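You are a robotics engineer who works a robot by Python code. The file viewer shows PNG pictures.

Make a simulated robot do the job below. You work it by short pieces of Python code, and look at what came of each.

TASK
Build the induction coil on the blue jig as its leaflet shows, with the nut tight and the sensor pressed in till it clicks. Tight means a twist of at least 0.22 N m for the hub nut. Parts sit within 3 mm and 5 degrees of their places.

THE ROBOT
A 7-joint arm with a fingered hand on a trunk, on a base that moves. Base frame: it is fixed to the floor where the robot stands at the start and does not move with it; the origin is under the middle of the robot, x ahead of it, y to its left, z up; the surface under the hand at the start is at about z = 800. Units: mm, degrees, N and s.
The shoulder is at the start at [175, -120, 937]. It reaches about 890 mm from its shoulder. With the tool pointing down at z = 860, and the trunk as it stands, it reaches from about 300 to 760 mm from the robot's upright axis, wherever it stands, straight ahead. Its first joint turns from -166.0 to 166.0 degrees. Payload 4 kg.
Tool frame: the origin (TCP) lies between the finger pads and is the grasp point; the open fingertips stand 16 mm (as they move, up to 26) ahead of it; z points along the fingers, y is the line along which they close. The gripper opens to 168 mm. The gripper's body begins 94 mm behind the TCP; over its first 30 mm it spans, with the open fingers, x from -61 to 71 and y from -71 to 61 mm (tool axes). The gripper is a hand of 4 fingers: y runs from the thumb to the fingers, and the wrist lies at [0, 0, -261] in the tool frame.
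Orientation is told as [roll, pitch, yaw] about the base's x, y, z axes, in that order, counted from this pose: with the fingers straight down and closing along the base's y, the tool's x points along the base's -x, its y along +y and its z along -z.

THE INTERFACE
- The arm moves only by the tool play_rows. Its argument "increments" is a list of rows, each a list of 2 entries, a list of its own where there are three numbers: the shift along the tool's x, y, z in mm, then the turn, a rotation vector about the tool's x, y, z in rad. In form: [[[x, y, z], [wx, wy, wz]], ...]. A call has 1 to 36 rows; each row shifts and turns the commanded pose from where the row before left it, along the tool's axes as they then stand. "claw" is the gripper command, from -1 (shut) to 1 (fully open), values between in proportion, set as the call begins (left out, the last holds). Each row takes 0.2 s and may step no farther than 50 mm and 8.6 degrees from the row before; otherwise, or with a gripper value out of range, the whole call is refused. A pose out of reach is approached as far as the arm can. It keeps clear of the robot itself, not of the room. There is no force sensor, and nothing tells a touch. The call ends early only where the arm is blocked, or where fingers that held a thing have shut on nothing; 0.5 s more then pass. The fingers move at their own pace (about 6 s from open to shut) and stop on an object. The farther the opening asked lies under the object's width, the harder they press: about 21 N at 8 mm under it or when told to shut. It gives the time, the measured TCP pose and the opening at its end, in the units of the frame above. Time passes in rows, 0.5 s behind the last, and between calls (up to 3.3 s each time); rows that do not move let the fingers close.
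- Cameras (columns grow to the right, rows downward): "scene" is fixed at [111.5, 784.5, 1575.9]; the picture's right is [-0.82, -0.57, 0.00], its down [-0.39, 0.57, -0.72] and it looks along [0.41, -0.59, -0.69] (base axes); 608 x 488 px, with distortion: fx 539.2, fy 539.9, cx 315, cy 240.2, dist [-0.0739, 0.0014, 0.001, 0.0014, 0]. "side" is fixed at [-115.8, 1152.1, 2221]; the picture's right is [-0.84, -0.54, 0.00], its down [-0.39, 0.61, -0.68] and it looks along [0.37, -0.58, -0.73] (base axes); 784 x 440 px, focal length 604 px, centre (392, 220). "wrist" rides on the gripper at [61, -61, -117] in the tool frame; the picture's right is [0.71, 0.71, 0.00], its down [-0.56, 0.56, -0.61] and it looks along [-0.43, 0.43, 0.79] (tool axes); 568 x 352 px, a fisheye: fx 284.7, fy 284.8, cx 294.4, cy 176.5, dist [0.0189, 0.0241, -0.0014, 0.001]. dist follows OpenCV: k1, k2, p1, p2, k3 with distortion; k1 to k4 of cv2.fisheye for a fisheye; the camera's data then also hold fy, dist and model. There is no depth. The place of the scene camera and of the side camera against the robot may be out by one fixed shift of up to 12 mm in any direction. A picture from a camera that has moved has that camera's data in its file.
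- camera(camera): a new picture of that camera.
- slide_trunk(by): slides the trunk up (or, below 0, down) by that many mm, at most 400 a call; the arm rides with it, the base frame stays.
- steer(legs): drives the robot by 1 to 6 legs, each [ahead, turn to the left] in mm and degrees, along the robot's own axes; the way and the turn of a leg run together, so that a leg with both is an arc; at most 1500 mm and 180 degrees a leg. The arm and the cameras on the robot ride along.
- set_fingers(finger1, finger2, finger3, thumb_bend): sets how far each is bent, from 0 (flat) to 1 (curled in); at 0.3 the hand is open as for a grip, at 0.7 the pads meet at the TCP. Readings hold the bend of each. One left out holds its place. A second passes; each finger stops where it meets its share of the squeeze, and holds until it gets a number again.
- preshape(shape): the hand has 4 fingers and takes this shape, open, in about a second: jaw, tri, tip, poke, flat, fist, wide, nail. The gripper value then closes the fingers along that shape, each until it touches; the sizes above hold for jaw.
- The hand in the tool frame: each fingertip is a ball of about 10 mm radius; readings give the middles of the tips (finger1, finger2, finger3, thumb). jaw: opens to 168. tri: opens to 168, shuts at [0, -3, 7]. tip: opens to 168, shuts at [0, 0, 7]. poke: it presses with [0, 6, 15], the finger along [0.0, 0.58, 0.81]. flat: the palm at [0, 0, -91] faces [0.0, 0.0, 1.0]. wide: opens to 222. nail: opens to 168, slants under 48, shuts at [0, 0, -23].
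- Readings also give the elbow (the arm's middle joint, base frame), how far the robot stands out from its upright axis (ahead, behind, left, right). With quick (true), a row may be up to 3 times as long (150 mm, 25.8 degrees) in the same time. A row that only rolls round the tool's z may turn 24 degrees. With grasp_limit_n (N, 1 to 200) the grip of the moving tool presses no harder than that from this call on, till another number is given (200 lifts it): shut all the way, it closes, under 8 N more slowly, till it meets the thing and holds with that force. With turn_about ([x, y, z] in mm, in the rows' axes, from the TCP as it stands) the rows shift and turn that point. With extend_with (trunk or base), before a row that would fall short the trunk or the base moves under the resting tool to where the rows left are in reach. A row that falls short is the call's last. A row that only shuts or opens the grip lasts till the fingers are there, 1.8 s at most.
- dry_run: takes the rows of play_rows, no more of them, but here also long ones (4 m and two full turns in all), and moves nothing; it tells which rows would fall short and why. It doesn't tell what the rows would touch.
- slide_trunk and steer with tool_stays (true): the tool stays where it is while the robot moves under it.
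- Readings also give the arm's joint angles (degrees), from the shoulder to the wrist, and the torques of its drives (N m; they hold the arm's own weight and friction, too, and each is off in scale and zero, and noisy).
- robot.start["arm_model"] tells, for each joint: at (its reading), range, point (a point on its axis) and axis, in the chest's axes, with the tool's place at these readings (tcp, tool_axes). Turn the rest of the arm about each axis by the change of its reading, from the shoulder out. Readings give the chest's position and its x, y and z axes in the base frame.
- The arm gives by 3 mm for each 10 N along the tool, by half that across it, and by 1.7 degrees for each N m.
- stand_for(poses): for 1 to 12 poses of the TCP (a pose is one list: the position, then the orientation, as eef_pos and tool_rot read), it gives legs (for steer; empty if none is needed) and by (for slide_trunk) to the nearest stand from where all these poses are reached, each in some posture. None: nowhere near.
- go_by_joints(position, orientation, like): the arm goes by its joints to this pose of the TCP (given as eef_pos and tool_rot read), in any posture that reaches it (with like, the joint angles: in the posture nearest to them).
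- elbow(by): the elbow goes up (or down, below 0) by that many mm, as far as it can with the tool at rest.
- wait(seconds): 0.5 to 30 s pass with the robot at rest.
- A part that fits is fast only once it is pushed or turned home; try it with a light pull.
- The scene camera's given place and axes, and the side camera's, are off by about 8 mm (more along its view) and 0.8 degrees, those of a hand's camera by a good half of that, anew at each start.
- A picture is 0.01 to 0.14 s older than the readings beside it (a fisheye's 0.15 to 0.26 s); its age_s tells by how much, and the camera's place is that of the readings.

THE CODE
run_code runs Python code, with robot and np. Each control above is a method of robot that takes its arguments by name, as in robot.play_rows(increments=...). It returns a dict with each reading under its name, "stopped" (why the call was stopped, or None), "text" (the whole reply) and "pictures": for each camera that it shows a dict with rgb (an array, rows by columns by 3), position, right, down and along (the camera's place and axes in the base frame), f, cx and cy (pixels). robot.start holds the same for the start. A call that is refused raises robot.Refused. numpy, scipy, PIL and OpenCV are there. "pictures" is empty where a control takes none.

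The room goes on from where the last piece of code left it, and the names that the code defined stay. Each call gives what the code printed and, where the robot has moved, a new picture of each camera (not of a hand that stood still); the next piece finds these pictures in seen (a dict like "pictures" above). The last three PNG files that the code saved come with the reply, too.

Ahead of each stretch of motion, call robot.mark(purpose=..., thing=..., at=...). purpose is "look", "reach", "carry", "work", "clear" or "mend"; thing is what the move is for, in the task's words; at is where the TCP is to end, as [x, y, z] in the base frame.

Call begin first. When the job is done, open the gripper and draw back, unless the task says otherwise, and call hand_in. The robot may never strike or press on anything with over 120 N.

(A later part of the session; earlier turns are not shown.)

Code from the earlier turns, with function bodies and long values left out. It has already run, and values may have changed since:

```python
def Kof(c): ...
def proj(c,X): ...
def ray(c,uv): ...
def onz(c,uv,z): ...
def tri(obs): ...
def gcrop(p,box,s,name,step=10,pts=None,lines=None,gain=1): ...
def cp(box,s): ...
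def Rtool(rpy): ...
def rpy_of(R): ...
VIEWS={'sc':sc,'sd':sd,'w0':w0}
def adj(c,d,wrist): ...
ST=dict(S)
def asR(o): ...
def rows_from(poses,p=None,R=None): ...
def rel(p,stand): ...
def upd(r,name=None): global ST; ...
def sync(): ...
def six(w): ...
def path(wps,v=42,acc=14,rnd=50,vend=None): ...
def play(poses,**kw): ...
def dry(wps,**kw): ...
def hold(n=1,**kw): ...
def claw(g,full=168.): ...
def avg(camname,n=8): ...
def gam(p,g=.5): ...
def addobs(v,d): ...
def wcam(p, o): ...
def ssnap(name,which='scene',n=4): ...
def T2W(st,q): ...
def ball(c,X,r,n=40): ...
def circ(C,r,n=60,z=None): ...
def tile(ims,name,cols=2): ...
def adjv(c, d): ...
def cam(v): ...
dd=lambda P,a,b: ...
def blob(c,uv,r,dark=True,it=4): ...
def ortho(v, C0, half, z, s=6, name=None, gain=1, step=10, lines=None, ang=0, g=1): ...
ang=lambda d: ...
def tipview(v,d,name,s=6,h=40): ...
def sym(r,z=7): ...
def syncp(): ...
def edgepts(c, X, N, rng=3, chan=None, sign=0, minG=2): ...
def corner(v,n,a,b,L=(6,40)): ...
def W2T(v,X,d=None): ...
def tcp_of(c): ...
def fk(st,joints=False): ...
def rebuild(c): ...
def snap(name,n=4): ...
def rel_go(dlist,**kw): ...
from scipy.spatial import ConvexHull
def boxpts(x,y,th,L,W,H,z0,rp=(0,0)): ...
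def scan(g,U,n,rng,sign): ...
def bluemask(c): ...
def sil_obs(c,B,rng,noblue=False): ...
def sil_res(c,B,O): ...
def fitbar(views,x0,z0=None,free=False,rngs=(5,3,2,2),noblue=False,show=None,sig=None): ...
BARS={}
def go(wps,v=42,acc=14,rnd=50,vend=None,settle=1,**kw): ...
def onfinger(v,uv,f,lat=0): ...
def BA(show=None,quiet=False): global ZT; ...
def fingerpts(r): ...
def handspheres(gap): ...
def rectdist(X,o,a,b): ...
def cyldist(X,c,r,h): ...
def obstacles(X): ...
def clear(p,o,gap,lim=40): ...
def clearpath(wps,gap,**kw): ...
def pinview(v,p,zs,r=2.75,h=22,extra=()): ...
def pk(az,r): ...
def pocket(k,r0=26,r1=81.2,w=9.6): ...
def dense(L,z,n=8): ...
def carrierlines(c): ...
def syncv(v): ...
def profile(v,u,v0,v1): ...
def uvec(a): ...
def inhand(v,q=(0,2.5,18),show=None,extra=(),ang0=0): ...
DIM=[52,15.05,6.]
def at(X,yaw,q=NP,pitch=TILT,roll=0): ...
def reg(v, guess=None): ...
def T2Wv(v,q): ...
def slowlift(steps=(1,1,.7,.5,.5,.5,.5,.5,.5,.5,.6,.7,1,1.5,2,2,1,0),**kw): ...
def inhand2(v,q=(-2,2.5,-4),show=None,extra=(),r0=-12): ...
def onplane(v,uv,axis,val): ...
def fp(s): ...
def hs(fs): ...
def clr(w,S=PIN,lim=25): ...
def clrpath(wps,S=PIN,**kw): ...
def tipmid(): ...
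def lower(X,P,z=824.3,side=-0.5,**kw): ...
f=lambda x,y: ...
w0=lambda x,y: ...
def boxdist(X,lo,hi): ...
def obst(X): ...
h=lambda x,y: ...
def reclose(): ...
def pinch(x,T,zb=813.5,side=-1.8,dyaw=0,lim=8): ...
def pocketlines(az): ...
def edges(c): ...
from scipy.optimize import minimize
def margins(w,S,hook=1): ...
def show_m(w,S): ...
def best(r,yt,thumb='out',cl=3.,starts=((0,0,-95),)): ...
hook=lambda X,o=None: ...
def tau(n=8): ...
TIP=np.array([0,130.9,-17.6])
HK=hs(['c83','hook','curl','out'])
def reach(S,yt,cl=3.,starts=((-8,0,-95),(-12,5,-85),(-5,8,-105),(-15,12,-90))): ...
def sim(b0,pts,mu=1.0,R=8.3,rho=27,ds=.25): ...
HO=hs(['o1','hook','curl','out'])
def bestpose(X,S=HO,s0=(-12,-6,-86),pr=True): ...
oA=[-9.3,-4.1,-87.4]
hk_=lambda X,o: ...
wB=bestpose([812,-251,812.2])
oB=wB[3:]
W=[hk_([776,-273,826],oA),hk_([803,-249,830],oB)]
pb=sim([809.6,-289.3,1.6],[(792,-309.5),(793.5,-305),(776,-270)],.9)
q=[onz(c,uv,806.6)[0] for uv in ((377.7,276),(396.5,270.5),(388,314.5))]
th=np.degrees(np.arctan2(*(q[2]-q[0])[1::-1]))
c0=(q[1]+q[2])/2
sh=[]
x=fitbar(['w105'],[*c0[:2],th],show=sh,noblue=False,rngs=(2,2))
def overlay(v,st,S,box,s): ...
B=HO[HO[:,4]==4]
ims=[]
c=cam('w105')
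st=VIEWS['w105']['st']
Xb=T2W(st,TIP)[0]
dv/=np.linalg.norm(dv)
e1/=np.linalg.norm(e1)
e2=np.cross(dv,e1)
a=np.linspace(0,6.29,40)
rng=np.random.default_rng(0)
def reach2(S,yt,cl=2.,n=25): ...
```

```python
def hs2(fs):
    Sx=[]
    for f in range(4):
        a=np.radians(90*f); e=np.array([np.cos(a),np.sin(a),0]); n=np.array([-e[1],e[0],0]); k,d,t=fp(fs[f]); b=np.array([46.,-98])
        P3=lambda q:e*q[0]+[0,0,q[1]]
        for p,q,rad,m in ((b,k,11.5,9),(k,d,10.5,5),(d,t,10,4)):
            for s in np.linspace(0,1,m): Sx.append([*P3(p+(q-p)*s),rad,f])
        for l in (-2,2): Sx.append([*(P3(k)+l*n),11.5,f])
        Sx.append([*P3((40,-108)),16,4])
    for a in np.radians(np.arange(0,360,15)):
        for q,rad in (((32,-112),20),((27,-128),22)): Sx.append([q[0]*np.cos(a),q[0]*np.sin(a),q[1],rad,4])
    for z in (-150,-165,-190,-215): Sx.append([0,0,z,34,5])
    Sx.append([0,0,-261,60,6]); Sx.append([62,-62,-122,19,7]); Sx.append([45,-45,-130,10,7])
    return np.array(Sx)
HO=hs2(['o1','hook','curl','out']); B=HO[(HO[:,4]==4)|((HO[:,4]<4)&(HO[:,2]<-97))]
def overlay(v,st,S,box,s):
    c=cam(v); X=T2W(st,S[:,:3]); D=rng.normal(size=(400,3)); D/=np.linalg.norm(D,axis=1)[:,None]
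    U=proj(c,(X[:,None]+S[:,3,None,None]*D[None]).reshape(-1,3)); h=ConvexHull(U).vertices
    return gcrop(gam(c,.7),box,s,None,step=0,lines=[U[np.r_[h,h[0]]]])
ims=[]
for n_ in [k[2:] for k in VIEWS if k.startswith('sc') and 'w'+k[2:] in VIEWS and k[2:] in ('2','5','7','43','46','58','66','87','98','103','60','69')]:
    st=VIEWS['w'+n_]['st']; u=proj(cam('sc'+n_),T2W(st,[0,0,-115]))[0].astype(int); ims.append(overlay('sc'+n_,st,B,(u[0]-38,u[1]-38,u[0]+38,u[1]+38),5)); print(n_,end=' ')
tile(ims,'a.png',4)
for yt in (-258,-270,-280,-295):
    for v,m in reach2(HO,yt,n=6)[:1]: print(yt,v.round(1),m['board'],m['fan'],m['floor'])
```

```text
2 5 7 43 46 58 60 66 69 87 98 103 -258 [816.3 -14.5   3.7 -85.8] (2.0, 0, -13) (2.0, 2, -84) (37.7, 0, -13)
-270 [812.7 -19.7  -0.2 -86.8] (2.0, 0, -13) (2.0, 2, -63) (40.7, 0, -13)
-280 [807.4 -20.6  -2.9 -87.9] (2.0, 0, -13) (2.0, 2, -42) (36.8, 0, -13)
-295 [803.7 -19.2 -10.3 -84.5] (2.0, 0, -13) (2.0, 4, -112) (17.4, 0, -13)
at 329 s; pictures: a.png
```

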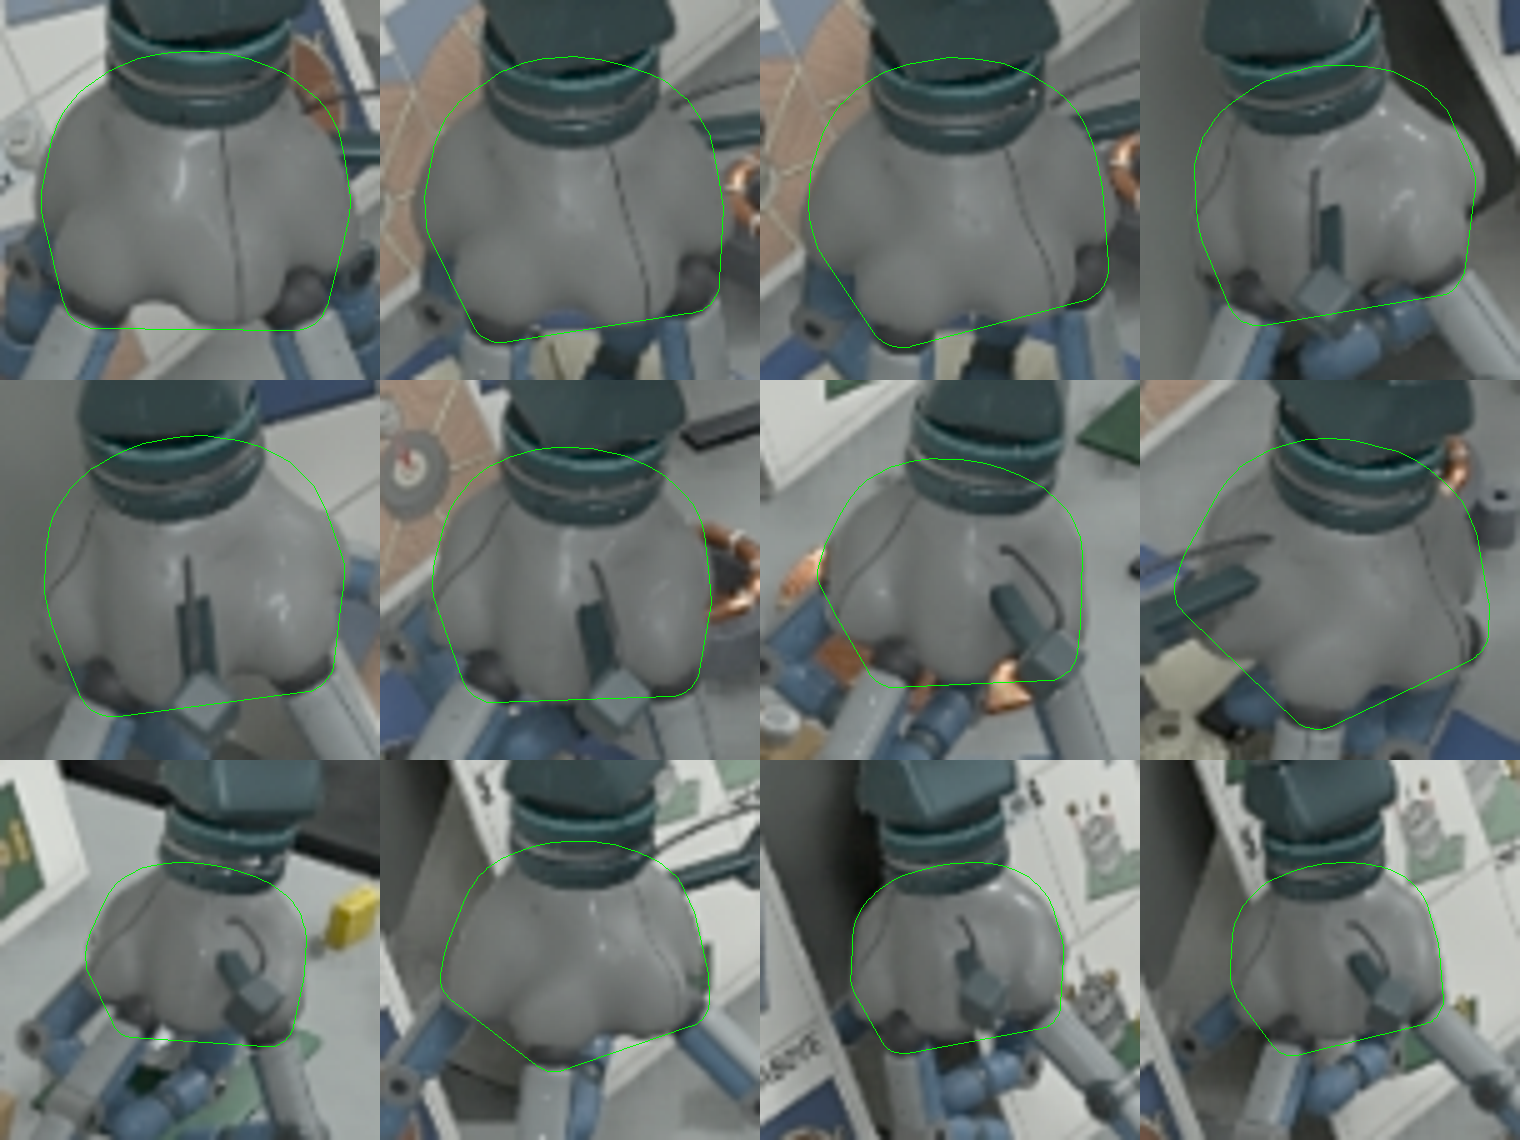

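```python
CF={'c83/curl':hs2(['c83','hook','curl','out']),'curl/c83':hs2(['curl','hook','c83','out']),'curl/out':hs2(['curl','hook','o1','out'])}
for nm,S in CF.items():
    for yt in (-258,-275,-292,-308):
        for v,m in reach2(S,yt,n=5)[:1]: print(nm,yt,v.round(1),m['board'],m['fan'],m['floor'])
from scipy.optimize import differential_evolution
def corners(s): u=uvec(s[2])[:2]; n=np.array([-u[1],u[0]]); return np.array([s[:2]+a*26*u+b_*7.5*n for a in(-1,1) for b_ in(-1,1)])
def plan(b0,R_,mu):
    def pts(v): return [(R_(-256),-256)]+[(R_(y)-d,y) for y,d in zip((-262,-270,-278,-286),v[:4])]+[(R_(v[5])-v[4],v[5])]
    def cost(v):
        s=sim(b0,pts(v),mu,ds=.7); C=corners(s); return C[:,0].max()+s[0]+50*s[3]+10*max(0,-326-C[:,1].min())
    r=differential_evolution(cost,[(0,15)]*2+[(0,30)]*2+[(0,60),(-305,-286)],maxiter=15,popsize=8,seed=1,polish=False); return np.round(pts(r.x),1).tolist(),sim(b0,pts(r.x),mu).round(1)
for extra in (0,4,8):
    R_=lambda y:np.interp(-y,[250,258,270,280,295,309],[817,816,812.7,807.4,803.7,797])+extra
    print(extra,*plan(BARS[6][:3],R_,.3))
```

```text
c83/curl -258 [813.2 -12.8  -1.9 -81. ] (2.0, 4, -112) (2.0, 2, -56) (26.3, 0, -12)
c83/curl -275 [812.4 -18.5  -2.2 -87.6] (2.0, 0, -41) (2.0, 2, -42) (39.1, 0, -12)
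c83/curl -292 [812.2 -15.8  -3.6 -94.5] (2.0, 0, -48) (2.0, 4, -112) (33.3, 0, -12)
c83/curl -308 [ 811.   -10.5   -3.8 -101.5] (2.0, 0, -62) (2.0, 2, -42) (21.4, 0, -12)
curl/c83 -258 [812.7 -16.    5.1 -88. ] (2.0, 4, -112) (2.0, 2, -55) (34.0, 2, -12)
curl/c83 -275 [812.4 -18.7   3.4 -94.7] (2.0, 0, -42) (2.0, 2, -41) (39.6, 2, -12)
curl/c83 -292 [ 812.7  -12.6    3.4 -101.5] (2.0, 0, -63) (2.0, 2, -41) (26.1, 2, -12)
curl/c83 -308 [ 813.4   -2.1    9.7 -109.7] (2.0, 0, -70) (2.0, 4, -112) (2.0, 3, -14)
curl/out -258 [803.5 -20.2  10.4 -98.3] (2.0, 4, -112) (2.0, 2, -13) (19.2, 2, -13)
curl/out -275 [807.6 -21.4   2.8 -95.7] (2.0, 4, -112) (2.0, 6, -261) (38.8, 2, -13)
curl/out -292 [813.2 -16.2  -1.3 -98. ] (2.0, 0, -77) (2.0, 2, -13) (36.3, 2, -13)
curl/out -308 [816.  -10.1  -6.5 -99.4] (2.0, 0, -98) (2.0, 2, -13) (33.9, 2, -13)
0 [[816.2, -256.0], [814.6, -262.0], [808.1, -270.0], [800.0, -278.0], [790.2, -286.0], [768.6, -299.4]] [ 793.4 -312.7    6.     0. ]
4 [[820.2, -256.0], [818.6, -262.0], [812.1, -270.0], [804.0, -278.0], [794.2, -286.0], [772.6, -299.4]] [ 786.5 -315.9   -3.     0. ]
8 [[824.2, -256.0], [813.2, -262.0], [819.7, -270.0], [812.0, -278.0], [801.1, -286.0], [762.9, -291.6]] [ 787.9 -311.6   -9.5    0. ]
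at 329 s; pictures: none, as the robot has not moved
```

```python
for yt in (-244,-316,-324):
    for v,m in reach2(HO,yt,n=5)[:1]: print(yt,v.round(1),m['board'],m['fan'],m['floor'])
R_=lambda y:np.interp(-y,[244,250,258,270,280,295,309,324],[818,817,816,812.7,807.4,803.7,797,790])
def start(s,side,gap=18.):
    u=uvec(s[2])[:2]; n=np.array([-u[1],u[0]])*side
    for a in np.arange(24,-26,-.5):
        q=s[:2]+a*u+gap*n
        if q[0]<=R_(q[1]) and -326<q[1]<-241: return q,a
    return None,None
def stroke(s,side,L,phi,mu):
    q,a=start(s,side)
    if q is None: return np.r_[s[:3],1],None
    d=uvec(s[2]-side*90-side*phi)[:2]; q1=q+2.2*uvec(s[2]-side*90)[:2]; pts=np.array([q]+[q1+d*t for t in np.linspace(0,L,4)]); pts[:,0]=np.minimum(pts[:,0],R_(pts[:,1]))
    return sim(s,pts,mu,ds=.7),pts
def seq(v,mu,pr=False):
    s=BARS[6][:3].copy(); pen=0
    for side,(L,phi) in zip((1,-1,1),np.reshape(v,(3,2))):
        s,pts=stroke(s[:3],side,L,phi,mu); C=corners(s); pen+=50*s[3]+10*max(0,-323-C[:,1].min())+10*max(0,C[:,1].max()+231)
        if pr: print(side,None if pts is None else pts[[0,-1]].round(1).tolist(),s.round(1))
    return s[0]+C[:,0].max()+pen
r=differential_evolution(lambda v:seq(v,.3),[(5,50),(-20,45)]*2+[(20,90),(-20,45)],maxiter=25,popsize=8,seed=2,polish=False); print(r.x.round(1))
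for mu in (.1,.3,.6): print(mu); seq(r.x,mu,True)
```

```text
-244 [819.5 -10.8  11.8 -87.7] (2.0, 0, -13) (2.0, 2, -98) (40.1, 3, -14)
-316 [795.8 -20.  -17.9 -83.3] (2.0, 6, -261) (2.0, 4, -112) (2.0, 0, -13)
-324 [790.4 -20.6 -18.4 -85.7] (2.0, 6, -261) (2.0, 4, -112) (2.0, 0, -13)
[37.7 28.1 49.4 11.1 79.6 33.2]
0.1
1 [[815.7, -256.9], [785.5, -282.5]] [ 804.1 -298.7   -1.2    0. ]
-1 [[793.3, -316.5], [784.8, -265.6]] [ 810.8 -265.7  -37.5    0. ]
1 [[817.0, -247.7], [740.5, -275.7]] [ 798.4 -285.   -11.     0. ]
0.3
1 [[815.7, -256.9], [785.5, -282.5]] [ 798.7 -298.8   -1.8    0. ]
-1 [[793.2, -316.6], [785.2, -265.6]] [ 796.8 -253.5  -24.1    0. ]
1 [[817.8, -243.2], [749.9, -288.1]] [ 736.4 -297.   -43.9    0. ]
0.6
1 [[815.7, -256.9], [785.5, -282.5]] [ 790.3 -298.6   -3.6    0. ]
-1 [[793.1, -316.9], [786.8, -265.7]] [ 782.7 -250.2    4.8    0. ]
1 None [ 782.7 -250.2    4.8    1. ]
at 329 s; pictures: none, as the robot has not moved
```

```python
s0=BARS[6][:3]
for nm,pts in (('diag',[(815.7,-257.5),(815,-260),(786,-282.5)]),('late',[(815.7,-257.5),(812.5,-269),(793,-283)]),('mid',[(815.7,-257.5),(813,-266),(790,-283)]),('max',[(815.7,-257.5),(812.5,-270),(805.5,-284)]),('late2',[(815.7,-257.5),(812.5,-269),(800,-283.5)])):
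    print(nm,[sim(s0,pts,mu,R=7.6).round(1)[:3] for mu in (.1,.3,.5)])
for q in ((815.5,-257.5),(813,-266),(790,-283)): bestpose([*q,813.3],s0=(-15,4,-86))
print(show_m(hook([813,-266,813.3],[-16.5,2,-86]),HO),show_m(hook([815,-257.5,813.3],[-15,3.7,-86]),HO))
```

```text
diag [array([ 804. , -298.4,   -2.5]), array([ 798.8, -298.3,   -3.1]), array([ 792.9, -298.2,   -4.5])]
late [array([ 803.7, -300.1,   -9.4]), array([ 800.9, -299.5,   -9. ]), array([ 797.4, -299. ,   -9.1])]
mid [array([ 803.8, -299.8,   -6.5]), array([ 800. , -299.4,   -6.6]), array([ 795.7, -298.9,   -7. ])]
max [array([ 803.6, -299.2,  -16.8]), array([ 804.2, -299.3,  -16.1]), array([ 804.2, -299.3,  -16.1])]
late2 [array([ 803.5, -299.8,  -13.3]), array([ 800.7, -299.2,  -13. ]), array([ 799.2, -298.8,  -12.8])]
[815.5, -257.5, 813.3] [  2.7 -14.9   4.9 -87. ] {'board': (2.7, 4, -112), 'fan': (2.7, 2, -79), 'rotor': (113.2, 3, -14), 'floor': (42.5, 0, -13)}
[813, -266, 813.3] [  2.9 -18.6   1.3 -87.2] {'board': (2.9, 0, -13), 'fan': (2.9, 4, -110), 'rotor': (112.9, 3, -14), 'floor': (43.0, 0, -13)}
[790, -283, 813.3] [ 13.7 -16.1  -6.4 -86.7] {'board': (13.7, 0, -13), 'fan': (13.7, 4, -112), 'rotor': (97.0, 2, -42), 'floor': (20.7, 0, -13)}
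{'board': (4.4, 0, -13), 'fan': (1.2, 2, -63), 'rotor': (105.1, 3, -14), 'floor': (39.9, 0, -13)} {'board': (1.8, 4, -112), 'fan': (3.8, 2, -77), 'rotor': (110.1, 3, -14), 'floor': (40.2, 0, -13)}
at 329 s; pictures: none, as the robot has not moved
```

```python
OFFT=np.array([-1.3,-1.4,1.7]); o1,o2,o3=[-15,4.7,-86.9],[-18.5,.6,-86.9],[-17,-4,-86.7]
W=[hk_([812,-255.5,822],o1),hk_([814.5,-257.3,813.3],o1)]
robot.mark(purpose='reach',thing='ferrite bar between the leaflets',at=[float(v) for v in W[-1][:3]])
go(W,v=6,acc=3,vend=1.6,rnd=5,settle=0)
snap('w106'); st=VIEWS['w106']['st']; print(T2W(st,st['fingertips'])[1],show_m([*st['eef_pos'],*st['tool_rot']],HO))
gcrop(gam(cam('w106'),.45),(340,200,500,352),5,'a.png',lines=[proj(cam('w106'),boxpts(*s0,*DIM,ZT))[[1,3,7,5,1]]])
```

```text
t 331.6 stopped None pos [683.7, -264.6, 831.3] rot [-14.5, 4.9, -87.1] gap 162.2 | cmd [ 685.07 -264.37  828.42] [-15.    4.7 -86.9]
  tips [[123.5, 0.3, -13.0], [0.1, 130.9, -17.6], [23.3, -0.2, -52.3], [0.4, -125.2, -15.1]] bend [0.05, 0.0, 1.0, 0.0]
  q [65.9, -55.1, 40.8, 79.0, -0.5, 75.7, -17.7] tau [1.37, 0.09, -22.62, -5.47, -0.15, 0.28, 0.07] chest [183.1, -6.6, 1018.3] [184.5, -6.2, -3.7]
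w106 pose [ 683.81 -264.63  831.56] [-14.59   4.85 -87.08] minus cmd [-1.26 -0.26  3.14]
[ 814.68 -256.5   815.67] {'board': (2.6, 4, -112), 'fan': (6.0, 4, -112), 'rotor': (114.7, 3, -14), 'floor': (44.1, 0, -13)}
at 332 s; pictures: scene, wrist, side, a.png
```

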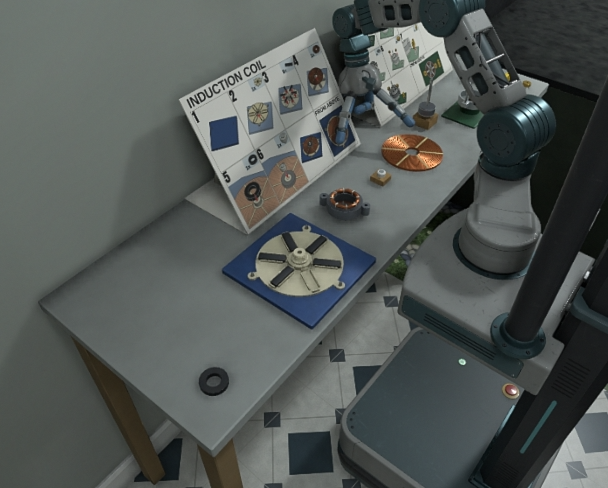

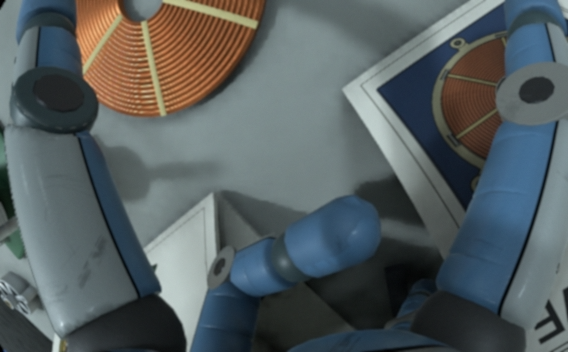

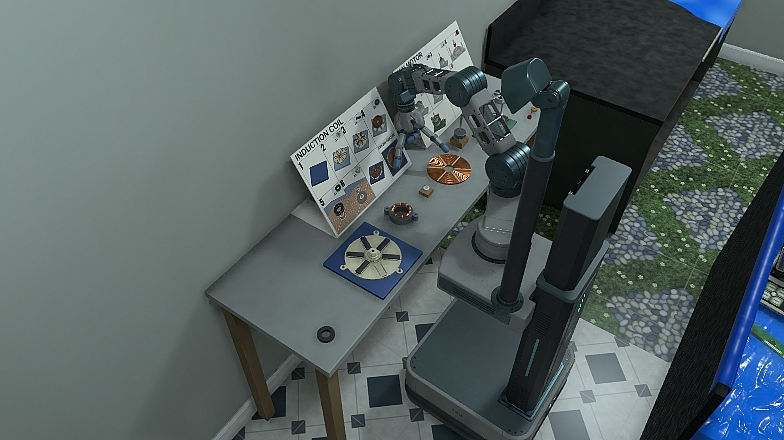

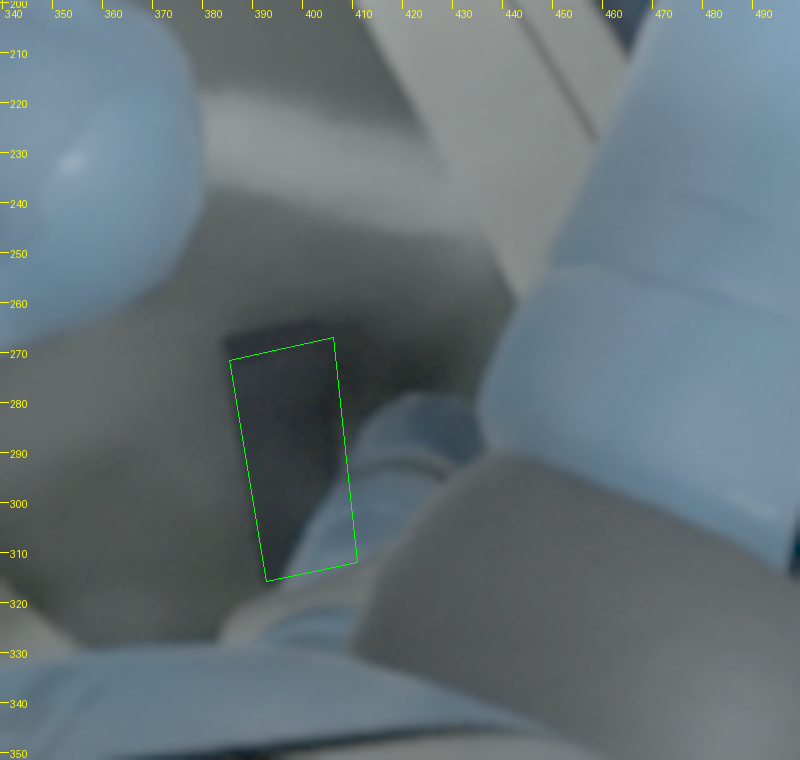

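```python
OFFT=np.array([-1.1,-0.8,4.2])
W=[hk_([814.0,-259,812.8],o1),hk_([812,-268.5,812.8],o2)]
robot.mark(purpose='work',thing='ferrite bar between the leaflets',at=[float(v) for v in hk_([793,-283,813],o3)[:3]])
go(W,v=5,acc=2,vend=3,rnd=2,settle=0)
def look(n,g):
    snap(n); st=VIEWS[n]['st']; t=T2W(st,st['fingertips'])[1]; print('tip',t,show_m([*st['eef_pos'],*st['tool_rot']],HO))
    sh=[]; x=fitbar([n],g,show=sh,noblue=False,rngs=(3,2,2))
    tile([gcrop(gam(cam(n),.4),(340,200,500,352),5,None,lines=[proj(cam(n),boxpts(*g[:3],*DIM,ZT))[[1,3,7,5,1]]])]+sh,'a.png'); return x,t
g=sim(s0,[(814.5,-257),(814,-259),(812,-268.5)],.3); print(g)
x,t=look('w107',g)
```

```text
t 333.8 stopped None pos [681.2, -275.1, 835.9] rot [-18.3, 0.7, -87.3] gap 162.2 | cmd [ 683.58 -274.97  833.44] [-18.5   0.6 -86.9]
  tips [[123.5, 0.3, -13.0], [0.1, 130.9, -17.6], [23.3, -0.2, -52.3], [0.4, -125.2, -15.1]] bend [0.05, 0.0, 1.0, 0.0]
  q [62.4, -55.3, 42.2, 76.5, 18.9, 78.7, -31.8] tau [1.4, 0.69, -22.32, -6.15, 0.1, 0.53, 0.02] chest [183.0, -6.6, 1018.3] [184.5, -6.2, -3.7]
[ 811.14 -285.04  -20.44    0.  ]
w107 pose [ 681.39 -275.61  836.16] [-18.33   0.63 -87.29] minus cmd [-2.19 -0.63  2.72]
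tip [ 811.02 -269.1   811.71] {'board': (2.7, 0, -13), 'fan': (3.0, 4, -112), 'rotor': (110.7, 3, -14), 'floor': (39.4, 0, -13)}
['w107'] [ 808.02 -285.32  -20.38   52.05   15.03    6.01  800.77   -0.     -0.  ] n [60] med 0.20317933562287918
at 334 s; pictures: scene, wrist, side, a.png
```

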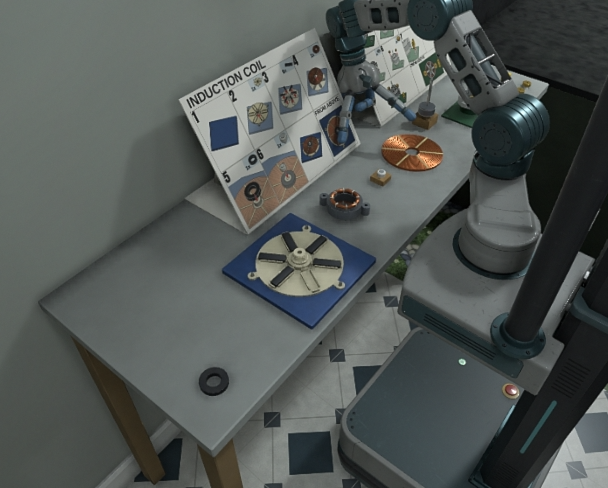

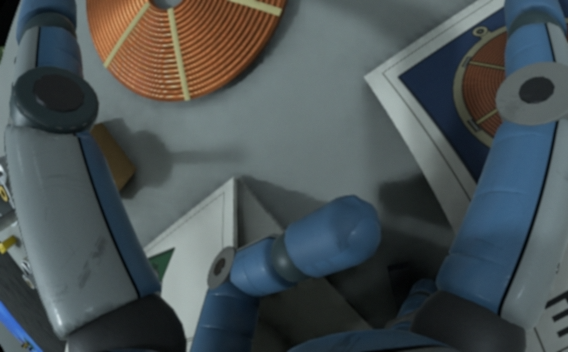

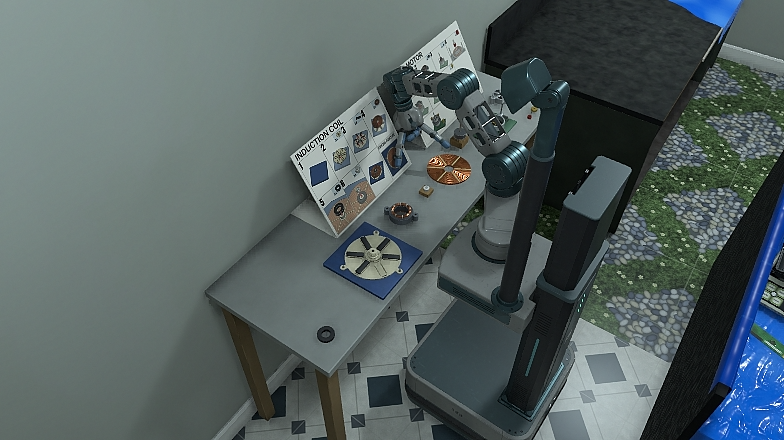

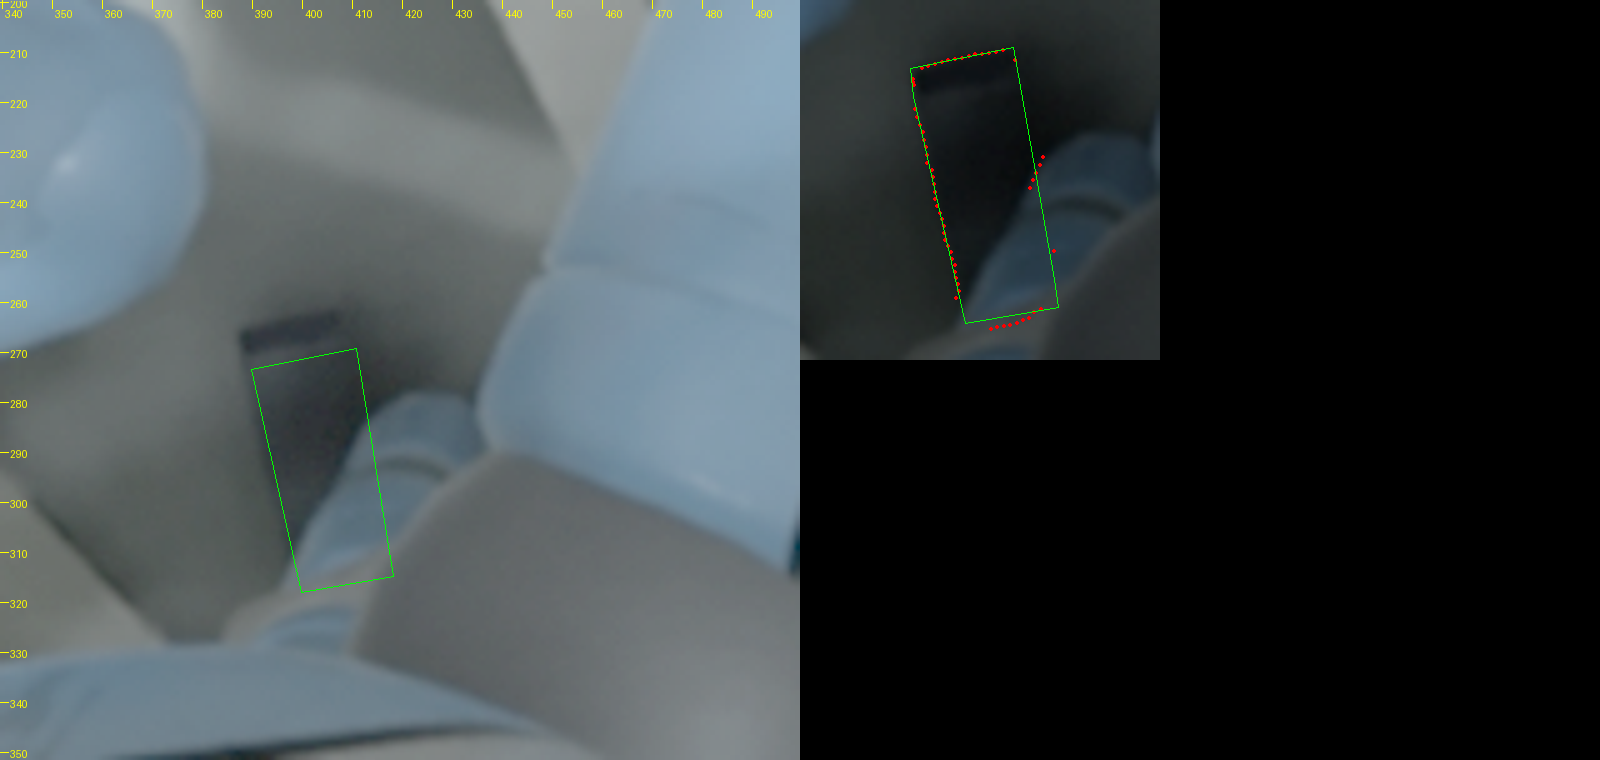

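```python
s1=x[:3].copy(); t1=t.copy(); OFFT=np.array([-2.1,-1.4,3.0])
go([hk_([793,-281.5,813.2],o3)],v=5,acc=2,settle=1)
for mu in (.1,.3,.5,.8): print(mu,sim(s1,[t1[:2],(793,-281.5)],mu).round(1))
x,t=look('w108',sim(s1,[t1[:2],(793,-281.5)],.45))
```

```text
t 335.8 stopped None pos [663.7, -285.2, 832.7] rot [-16.6, -3.7, -87.1] gap 162.2 | cmd [ 664.9  -286.11  831.59] [-17.   -4.  -86.7]
  tips [[123.5, 0.3, -13.0], [0.1, 130.9, -17.6], [23.3, -0.2, -52.3], [0.4, -125.2, -15.1]] bend [0.05, 0.0, 1.0, 0.0]
  q [65.6, -60.1, 38.3, 83.8, 23.2, 72.2, -32.8] tau [1.36, 0.44, -21.28, -5.78, 0.17, 0.5, -0.02] chest [183.0, -6.5, 1018.3] [184.5, -6.2, -3.7]
0.1 [ 802.3 -299.3  -10.6    0. ]
0.3 [ 799.4 -298.7  -10.4    0. ]
0.5 [ 796.3 -298.2  -10.3    0. ]
0.8 [ 792.3 -297.4  -10.1    0. ]
w108 pose [ 663.75 -285.23  833.05] [-16.66  -3.69 -87.16] minus cmd [-1.15  0.88  1.47]
tip [ 794.1  -280.    812.42] {'board': (12.2, 0, -13), 'fan': (11.1, 4, -112), 'rotor': (101.0, 2, -42), 'floor': (27.0, 0, -13)}
['w108'] [ 799.38 -296.58  -11.91   51.97   15.06    6.    800.77    0.      0.  ] n [45] med 0.17881592796581797
at 336 s; pictures: scene, wrist, side, a.png
```

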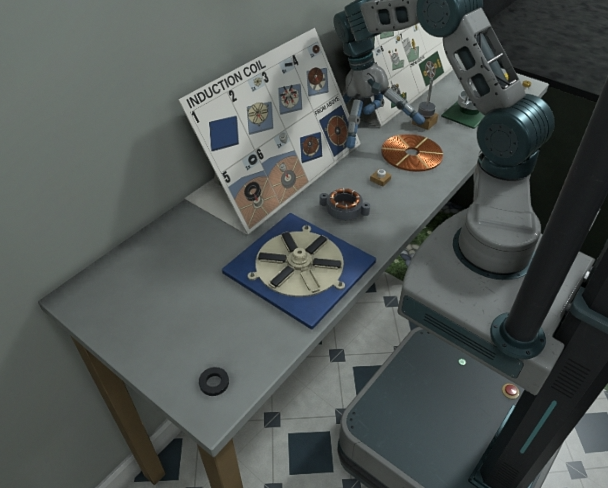

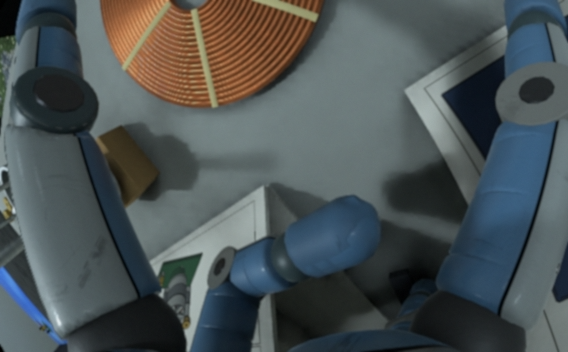

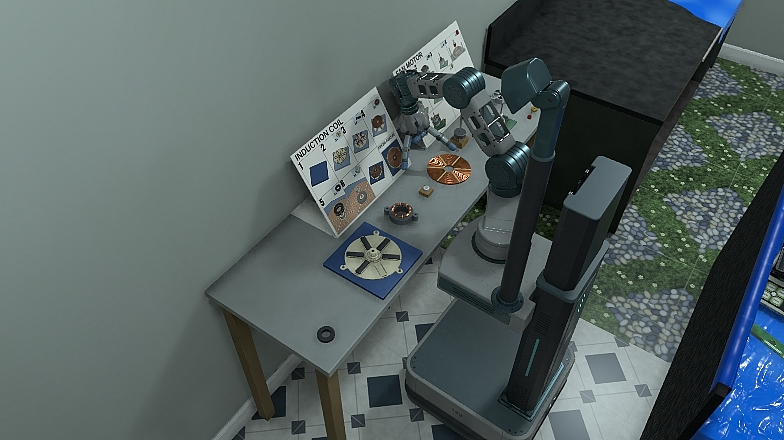

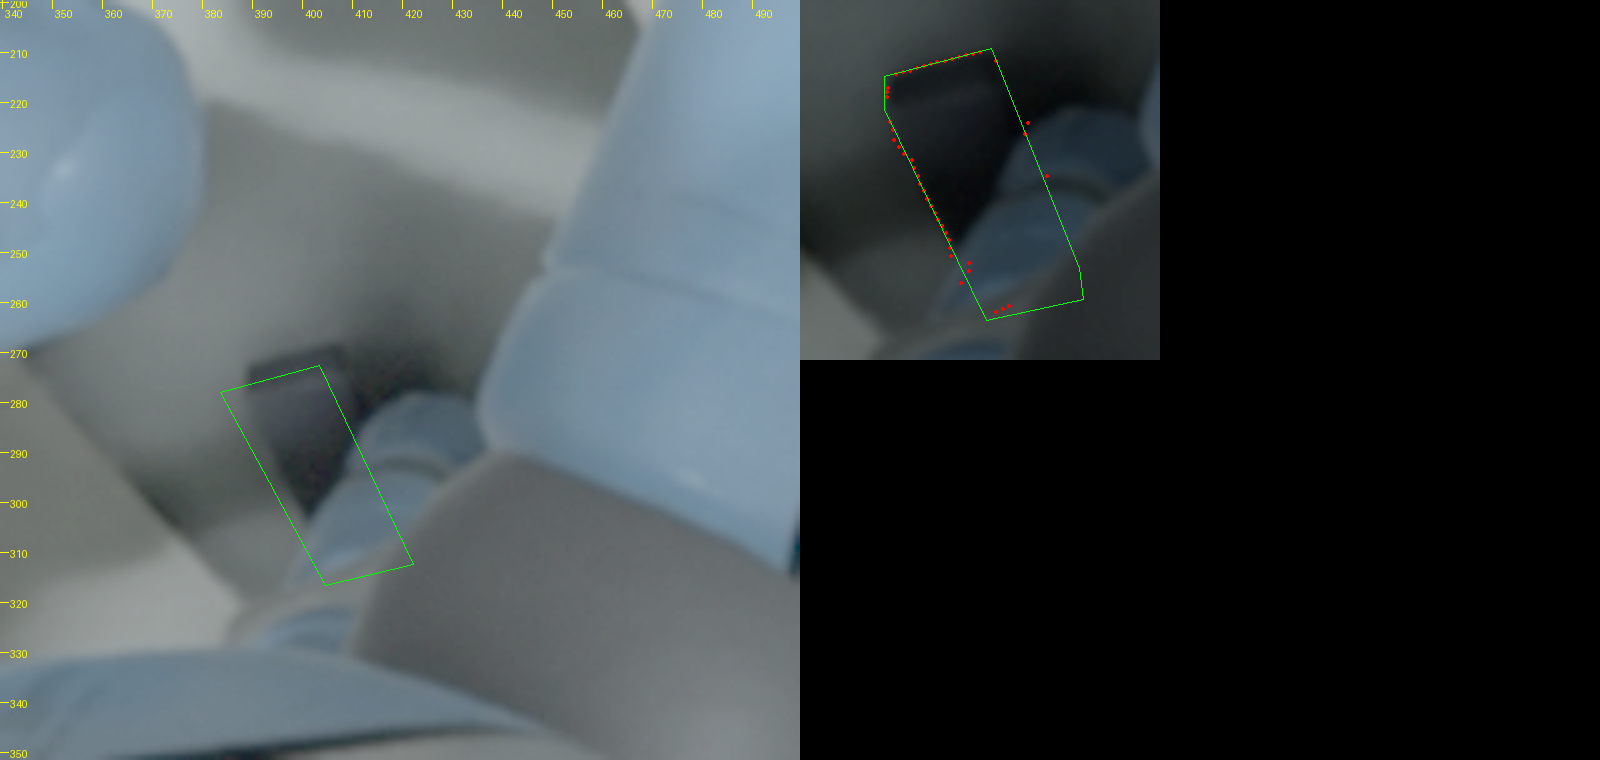

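```python
BARS[6]=x.copy(); R_=lambda y:np.interp(-y,[244,250,258,270,280,295,309,316,324],[817,816,814.5,811.5,806,802,795,792.5,788])
def seq2(v,mu,pr=False):
    s=BARS[6][:3].copy(); pen=0
    for side,(L,phi) in zip((-1,1),np.reshape(v,(2,2))):
        s,pts=stroke(s[:3],side,L,phi,mu); C=corners(s); pen+=50*s[3]+10*max(0,-323-C[:,1].min())+10*max(0,C[:,1].max()+231)
        if pr: print(side,None if pts is None else pts[[0,-1]].round(1).tolist(),s.round(1),start(s,1)[1])
    return s[0]+C[:,0].max()+pen
r=differential_evolution(lambda v:seq2(v,.3),[(5,55),(-20,45),(20,90),(-20,45)],maxiter=20,popsize=8,seed=2,polish=False); print(r.x.round(1))
for mu in (.2,.3,.45): print(mu); seq2(r.x,mu,True)
for xt in (790,792.5): wq=bestpose([xt,-314,812.5])
```

```text
[40.6 14.7 56.9 19.2]
0.2
-1 [[793.2, -313.7], [791.7, -271.0]] [ 804.  -259.5  -26.7    0. ] 5.0
1 [[816.5, -245.7], [774.7, -287.2]] [ 768.9 -302.   -25.6    0. ] 24.0
0.3
-1 [[793.2, -313.7], [791.7, -271.0]] [ 800.9 -257.9  -25.     0. ] 9.0
1 [[816.6, -245.3], [776.0, -288.1]] [ 761.2 -295.4  -46.2    0. ] 24.0
0.45
-1 [[793.2, -313.7], [791.7, -271.0]] [ 798.9 -257.   -24.9    0. ] 11.0
1 [[816.5, -245.3], [776.0, -288.1]] [ 759.2 -291.7  -55.4    0. ] 24.0
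[790, -314, 812.5] [  5.2 -11.9  -7.  -88.5] {'board': (5.2, 0, -13), 'fan': (5.2, 4, -112), 'rotor': (72.4, 2, -42), 'floor': (9.2, 0, -13)}
[792.5, -314, 812.5] [  3.7 -11.   -6.8 -87.9] {'board': (3.7, 0, -13), 'fan': (3.7, 4, -112), 'rotor': (71.8, 3, -14), 'floor': (7.7, 0, -13)}
at 336 s; pictures: none, as the robot has not moved
```

```python
oA=[-11.4,-6.8,-87.6]; OFFT=np.array([-1.9,-1.5,2.2])
W=[hk_([792,-279,826],o3),hk_([790,-314.5,826],oA),hk_([791.8,-314.7,812.6],oA)]
robot.mark(purpose='reach',thing='ferrite bar between the leaflets',at=[float(v) for v in W[-1][:3]])
print(clrpath(W,HO,rnd=8))
go(W,v=9,acc=4,vend=2,rnd=8,settle=0)
t0=T2W(ST,ST['fingertips'])[1]; print(t0)
assert t0[2]<815 and ST['tool_rot'][0]<-10.85
W=[hk_([792,-309,812.8],oA),hk_([788.5,-273,812.8],oA)]
robot.mark(purpose='work',thing='ferrite bar between the leaflets',at=[float(v) for v in W[-1][:3]])
go(W,v=6,acc=2,rnd=2,settle=0)
t1=T2W(ST,ST['fingertips'])[1]; g=sim(BARS[6][:3],[t0[:2],t1[:2]],.33); print(t1,g)
oB=[-11.5,10.5,-88]
W=[hk_([788,-276,827],oA),hk_([806,-245,829],oB)]
robot.mark(purpose='reach',thing='ferrite bar between the leaflets',at=[float(v) for v in W[-1][:3]])
go(W,v=14,acc=5,rnd=6,settle=1)
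x,t=look('w109',g)
```

```text
{'board': (2.4, 0, -13, [662.0, -318.0, 819.0]), 'fanboard': (-1.0, 4, -112, [662.0, -318.0, 819.0])}
t 338.1 stopped None pos [659.6, -319.4, 820.0] rot [-11.4, -6.8, -87.7] gap 162.2 | cmd [ 661.98 -317.7   818.96] [-11.4  -6.8 -87.6]
  tips [[123.5, 0.3, -13.0], [0.1, 130.9, -17.6], [23.3, -0.2, -52.3], [0.4, -125.2, -15.1]] bend [0.05, 0.0, 1.0, 0.0]
  q [72.4, -64.6, 37.7, 86.3, 21.3, 63.9, -31.7] tau [1.09, 0.46, -21.29, -6.03, 0.19, 0.21, -0.04] chest [181.8, -5.9, 1016.7] [184.5, -6.2, -3.7]
[ 791.33 -315.03  811.43]
t 340.4 stopped None pos [657.9, -275.6, 820.5] rot [-11.4, -6.8, -87.7] gap 162.2 | cmd [ 658.68 -276.    819.16] [-11.4  -6.8 -87.6]
  tips [[123.5, 0.3, -13.0], [0.1, 130.9, -17.6], [23.3, -0.2, -52.3], [0.4, -125.2, -15.1]] bend [0.05, 0.0, 1.0, 0.0]
  q [72.0, -69.3, 34.9, 91.1, 18.7, 63.0, -24.1] tau [1.17, 0.19, -20.77, -5.61, 0.11, 0.3, 0.01] chest [181.8, -5.9, 1016.7] [184.5, -6.2, -3.7]
[ 789.63 -271.23  811.93] [ 801.94 -260.12  -30.22    0.  ]
t 343.0 stopped None pos [673.8, -250.0, 837.1] rot [-11.3, 10.2, -88.4] gap 162.2 | cmd [ 676.26 -249.71  835.5 ] [-11.5  10.5 -88. ]
  tips [[123.5, 0.3, -13.0], [0.1, 130.9, -17.6], [23.3, -0.2, -52.3], [0.4, -125.2, -15.1]] bend [0.05, 0.0, 1.0, 0.0]
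  q [68.0, -52.5, 37.6, 83.2, -18.2, 72.6, -5.3] tau [1.31, 0.66, -21.56, -5.58, -0.35, 0.27, 0.05] chest [181.7, -5.9, 1016.7] [184.5, -6.2, -3.7]
w109 pose [ 673.69 -249.84  837.52] [-11.24  10.27 -88.37] minus cmd [-2.57 -0.13  2.01]
tip [ 805.41 -244.51  829.42] {'board': (11.3, 4, -112), 'fan': (17.7, 4, -112), 'rotor': (120.9, 2, -42), 'floor': (59.4, 3, -14)}
['w109'] [ 798.92 -259.27  -36.62   52.02   15.23    6.01  800.77    0.     -0.  ] n [72] med 0.19960657309735014
at 343 s; pictures: scene, wrist, side, a.png
```

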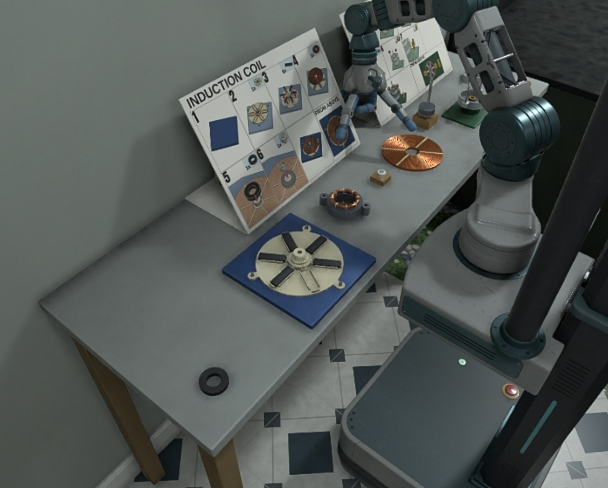

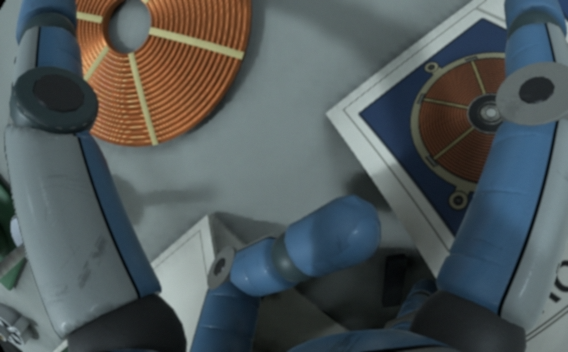

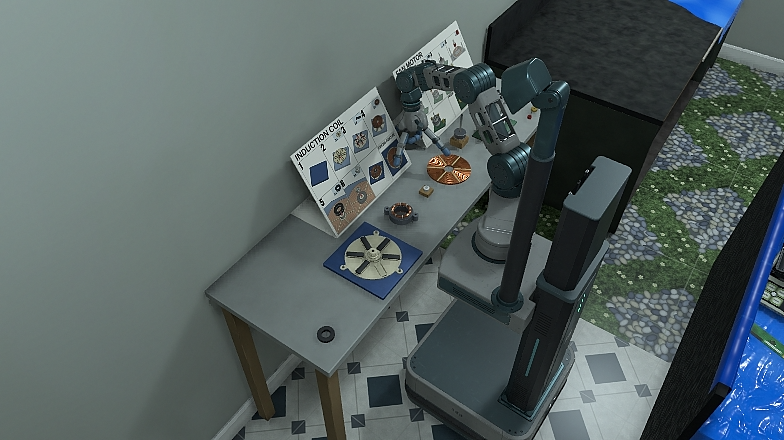

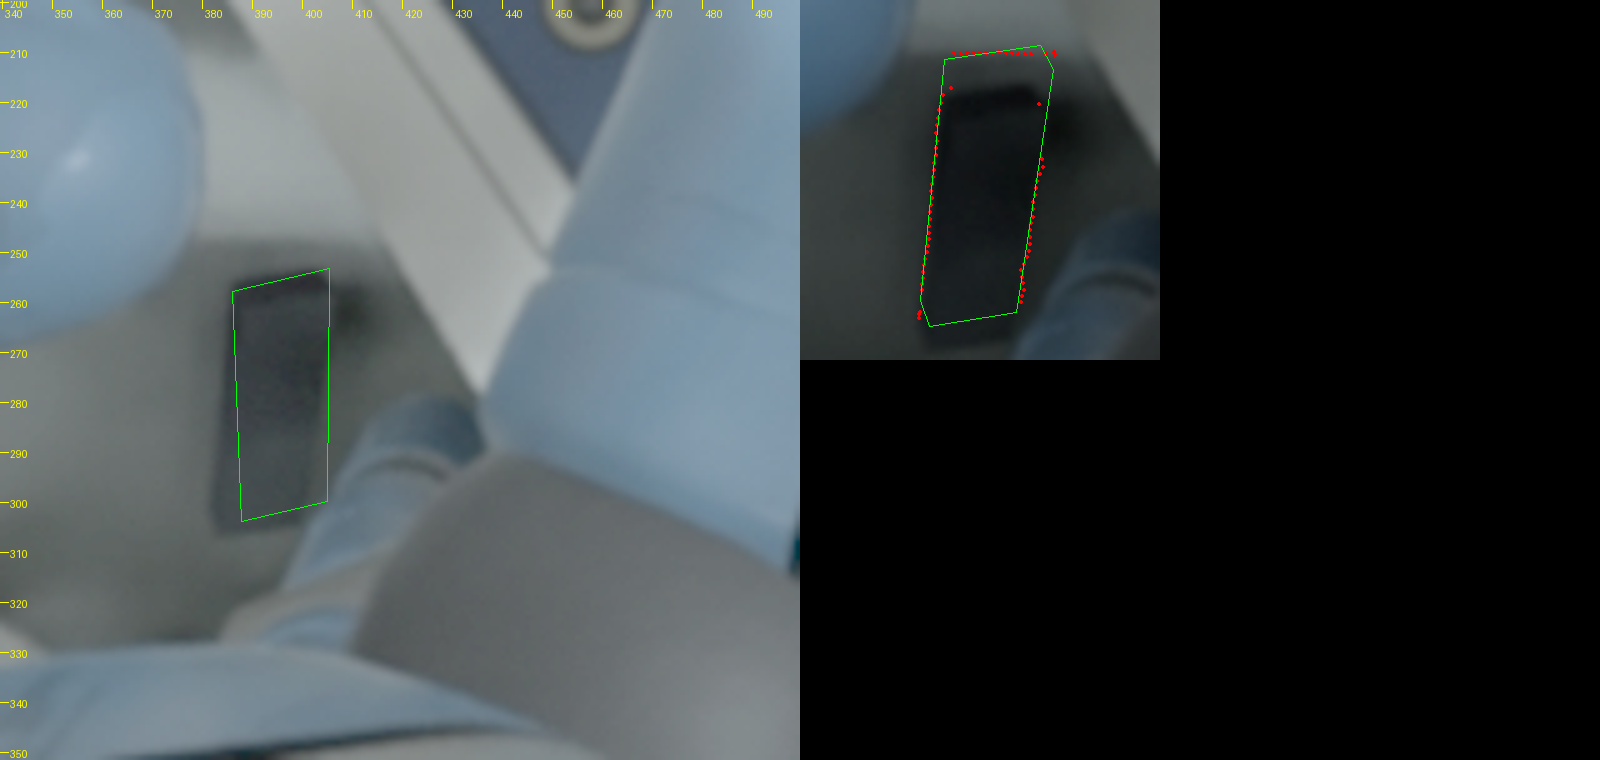

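```python
sh=[]; x=fitbar(['w109'],[802.6,-262,-36.6],show=sh,rngs=(1.5,1.5)); tile(sh,'c.png'); BARS[6]=x.copy(); s0=x[:3].copy()
PIN=hs2(['out','nail','curl','nail'])
for xx,yy,th in ((660,-290,100),(670,-290,102),(680,-290,105),(665,-300,110),(660,-285,95),(665,-275,110),(660,-300,120)): print(xx,yy,th,clr(at([xx,yy,812],th-180,pitch=6,roll=-1)))
q0,a=start(s0,1,17.5); print(q0,a)
def mk(v): return [q0,(v[0],v[1]),(v[2],v[3]),(745,v[4])]
def cost(v):
    c=0
    for mu in (.25,.4):
        s=sim(s0,mk(v),mu,ds=.8); u=uvec(s[2])[:2]; a=(np.array(mk(v)[-1])-s[:2])@u
        c+=((s[2]+76)/6)**2+((s[1]+288)/6)**2+((a-3)/2)**2+((s[0]-729)/3)**2+50*s[3]
    return c+10*max(0,v[0]-R_(v[1])+1)+10*max(0,v[2]-R_(v[3])+3)
r=differential_evolution(cost,[(790,813),(-280,-255),(765,795),(-295,-265),(-300,-270)],maxiter=22,popsize=8,seed=1,polish=False)
pts=np.array(mk(r.x)); print(pts.round(1),r.fun)
for k in (2,3,4): print([sim(s0,pts[:k],mu).round(1) for mu in (.25,.4)])
for q in pts[:3]: bestpose([*q,812.5],s0=(-15,4,-86))
```

```text
['w109'] [ 804.51 -263.44  -36.24   52.15   15.18    6.03  800.77    0.     -0.  ] n [83] med 0.14720853274093884
660 -290 100 {'board': (22.6, 0, -14), 'fanboard': (-5.9, 2, -42)}
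670 -290 102 {'board': (17.3, 0, -14), 'fanboard': (-11.8, 2, -42)}
680 -290 105 {'board': (14.0, 0, -14), 'fanboard': (-11.7, 4, -112)}
665 -300 110 {'fanboard': (-11.8, 2, -42)}
660 -285 95 {'board': (12.8, 0, -14), 'fanboard': (-3.0, 2, -42)}
665 -275 110 {'board': (22.5, 4, -112), 'fanboard': (-1.6, 2, -61)}
660 -300 120 {'fanboard': (-11.6, 2, -42)}
[ 815.66 -249.92] 1.0
[[ 815.7 -249.9]
 [ 813.  -277. ]
 [ 785.  -291.8]
 [ 745.  -300. ]] 90.66999840973841
[array([ 795.5, -281.4,  -46.9,    0. ]), array([ 797.5, -283.6,  -46.6,    0. ])]
[array([ 768.2, -294.2,  -60.2,    0. ]), array([ 769.4, -297.2,  -54.5,    0. ])]
[array([ 729. , -302.4,  -68.2,    0. ]), array([ 729.9, -305.9,  -56.6,    0. ])]
[np.float64(815.6631428467624), np.float64(-249.9168577579244), 812.5] [  3.4 -11.2   8.8 -87.2] {'board': (3.4, 0, -13), 'fan': (3.4, 2, -88), 'rotor': (115.0, 3, -14), 'floor': (41.6, 0, -13)}
[np.float64(812.9793333223583), np.float64(-276.95013940927413), 812.5] [ -0.9 -20.6  -2.2 -87.4] {'board': (-0.9, 0, -13), 'fan': (-0.9, 2, -42), 'rotor': (110.9, 3, -14), 'floor': (39.0, 0, -13)}
[np.float64(784.9532826980998), np.float64(-291.77666597320786), 812.5] [ 14.4 -18.5  -9.4 -87.3] {'board': (14.4, 4, -112), 'fan': (14.4, 4, -112), 'rotor': (96.2, 2, -42), 'floor': (18.4, 0, -13)}
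at 343 s; pictures: c.png
```

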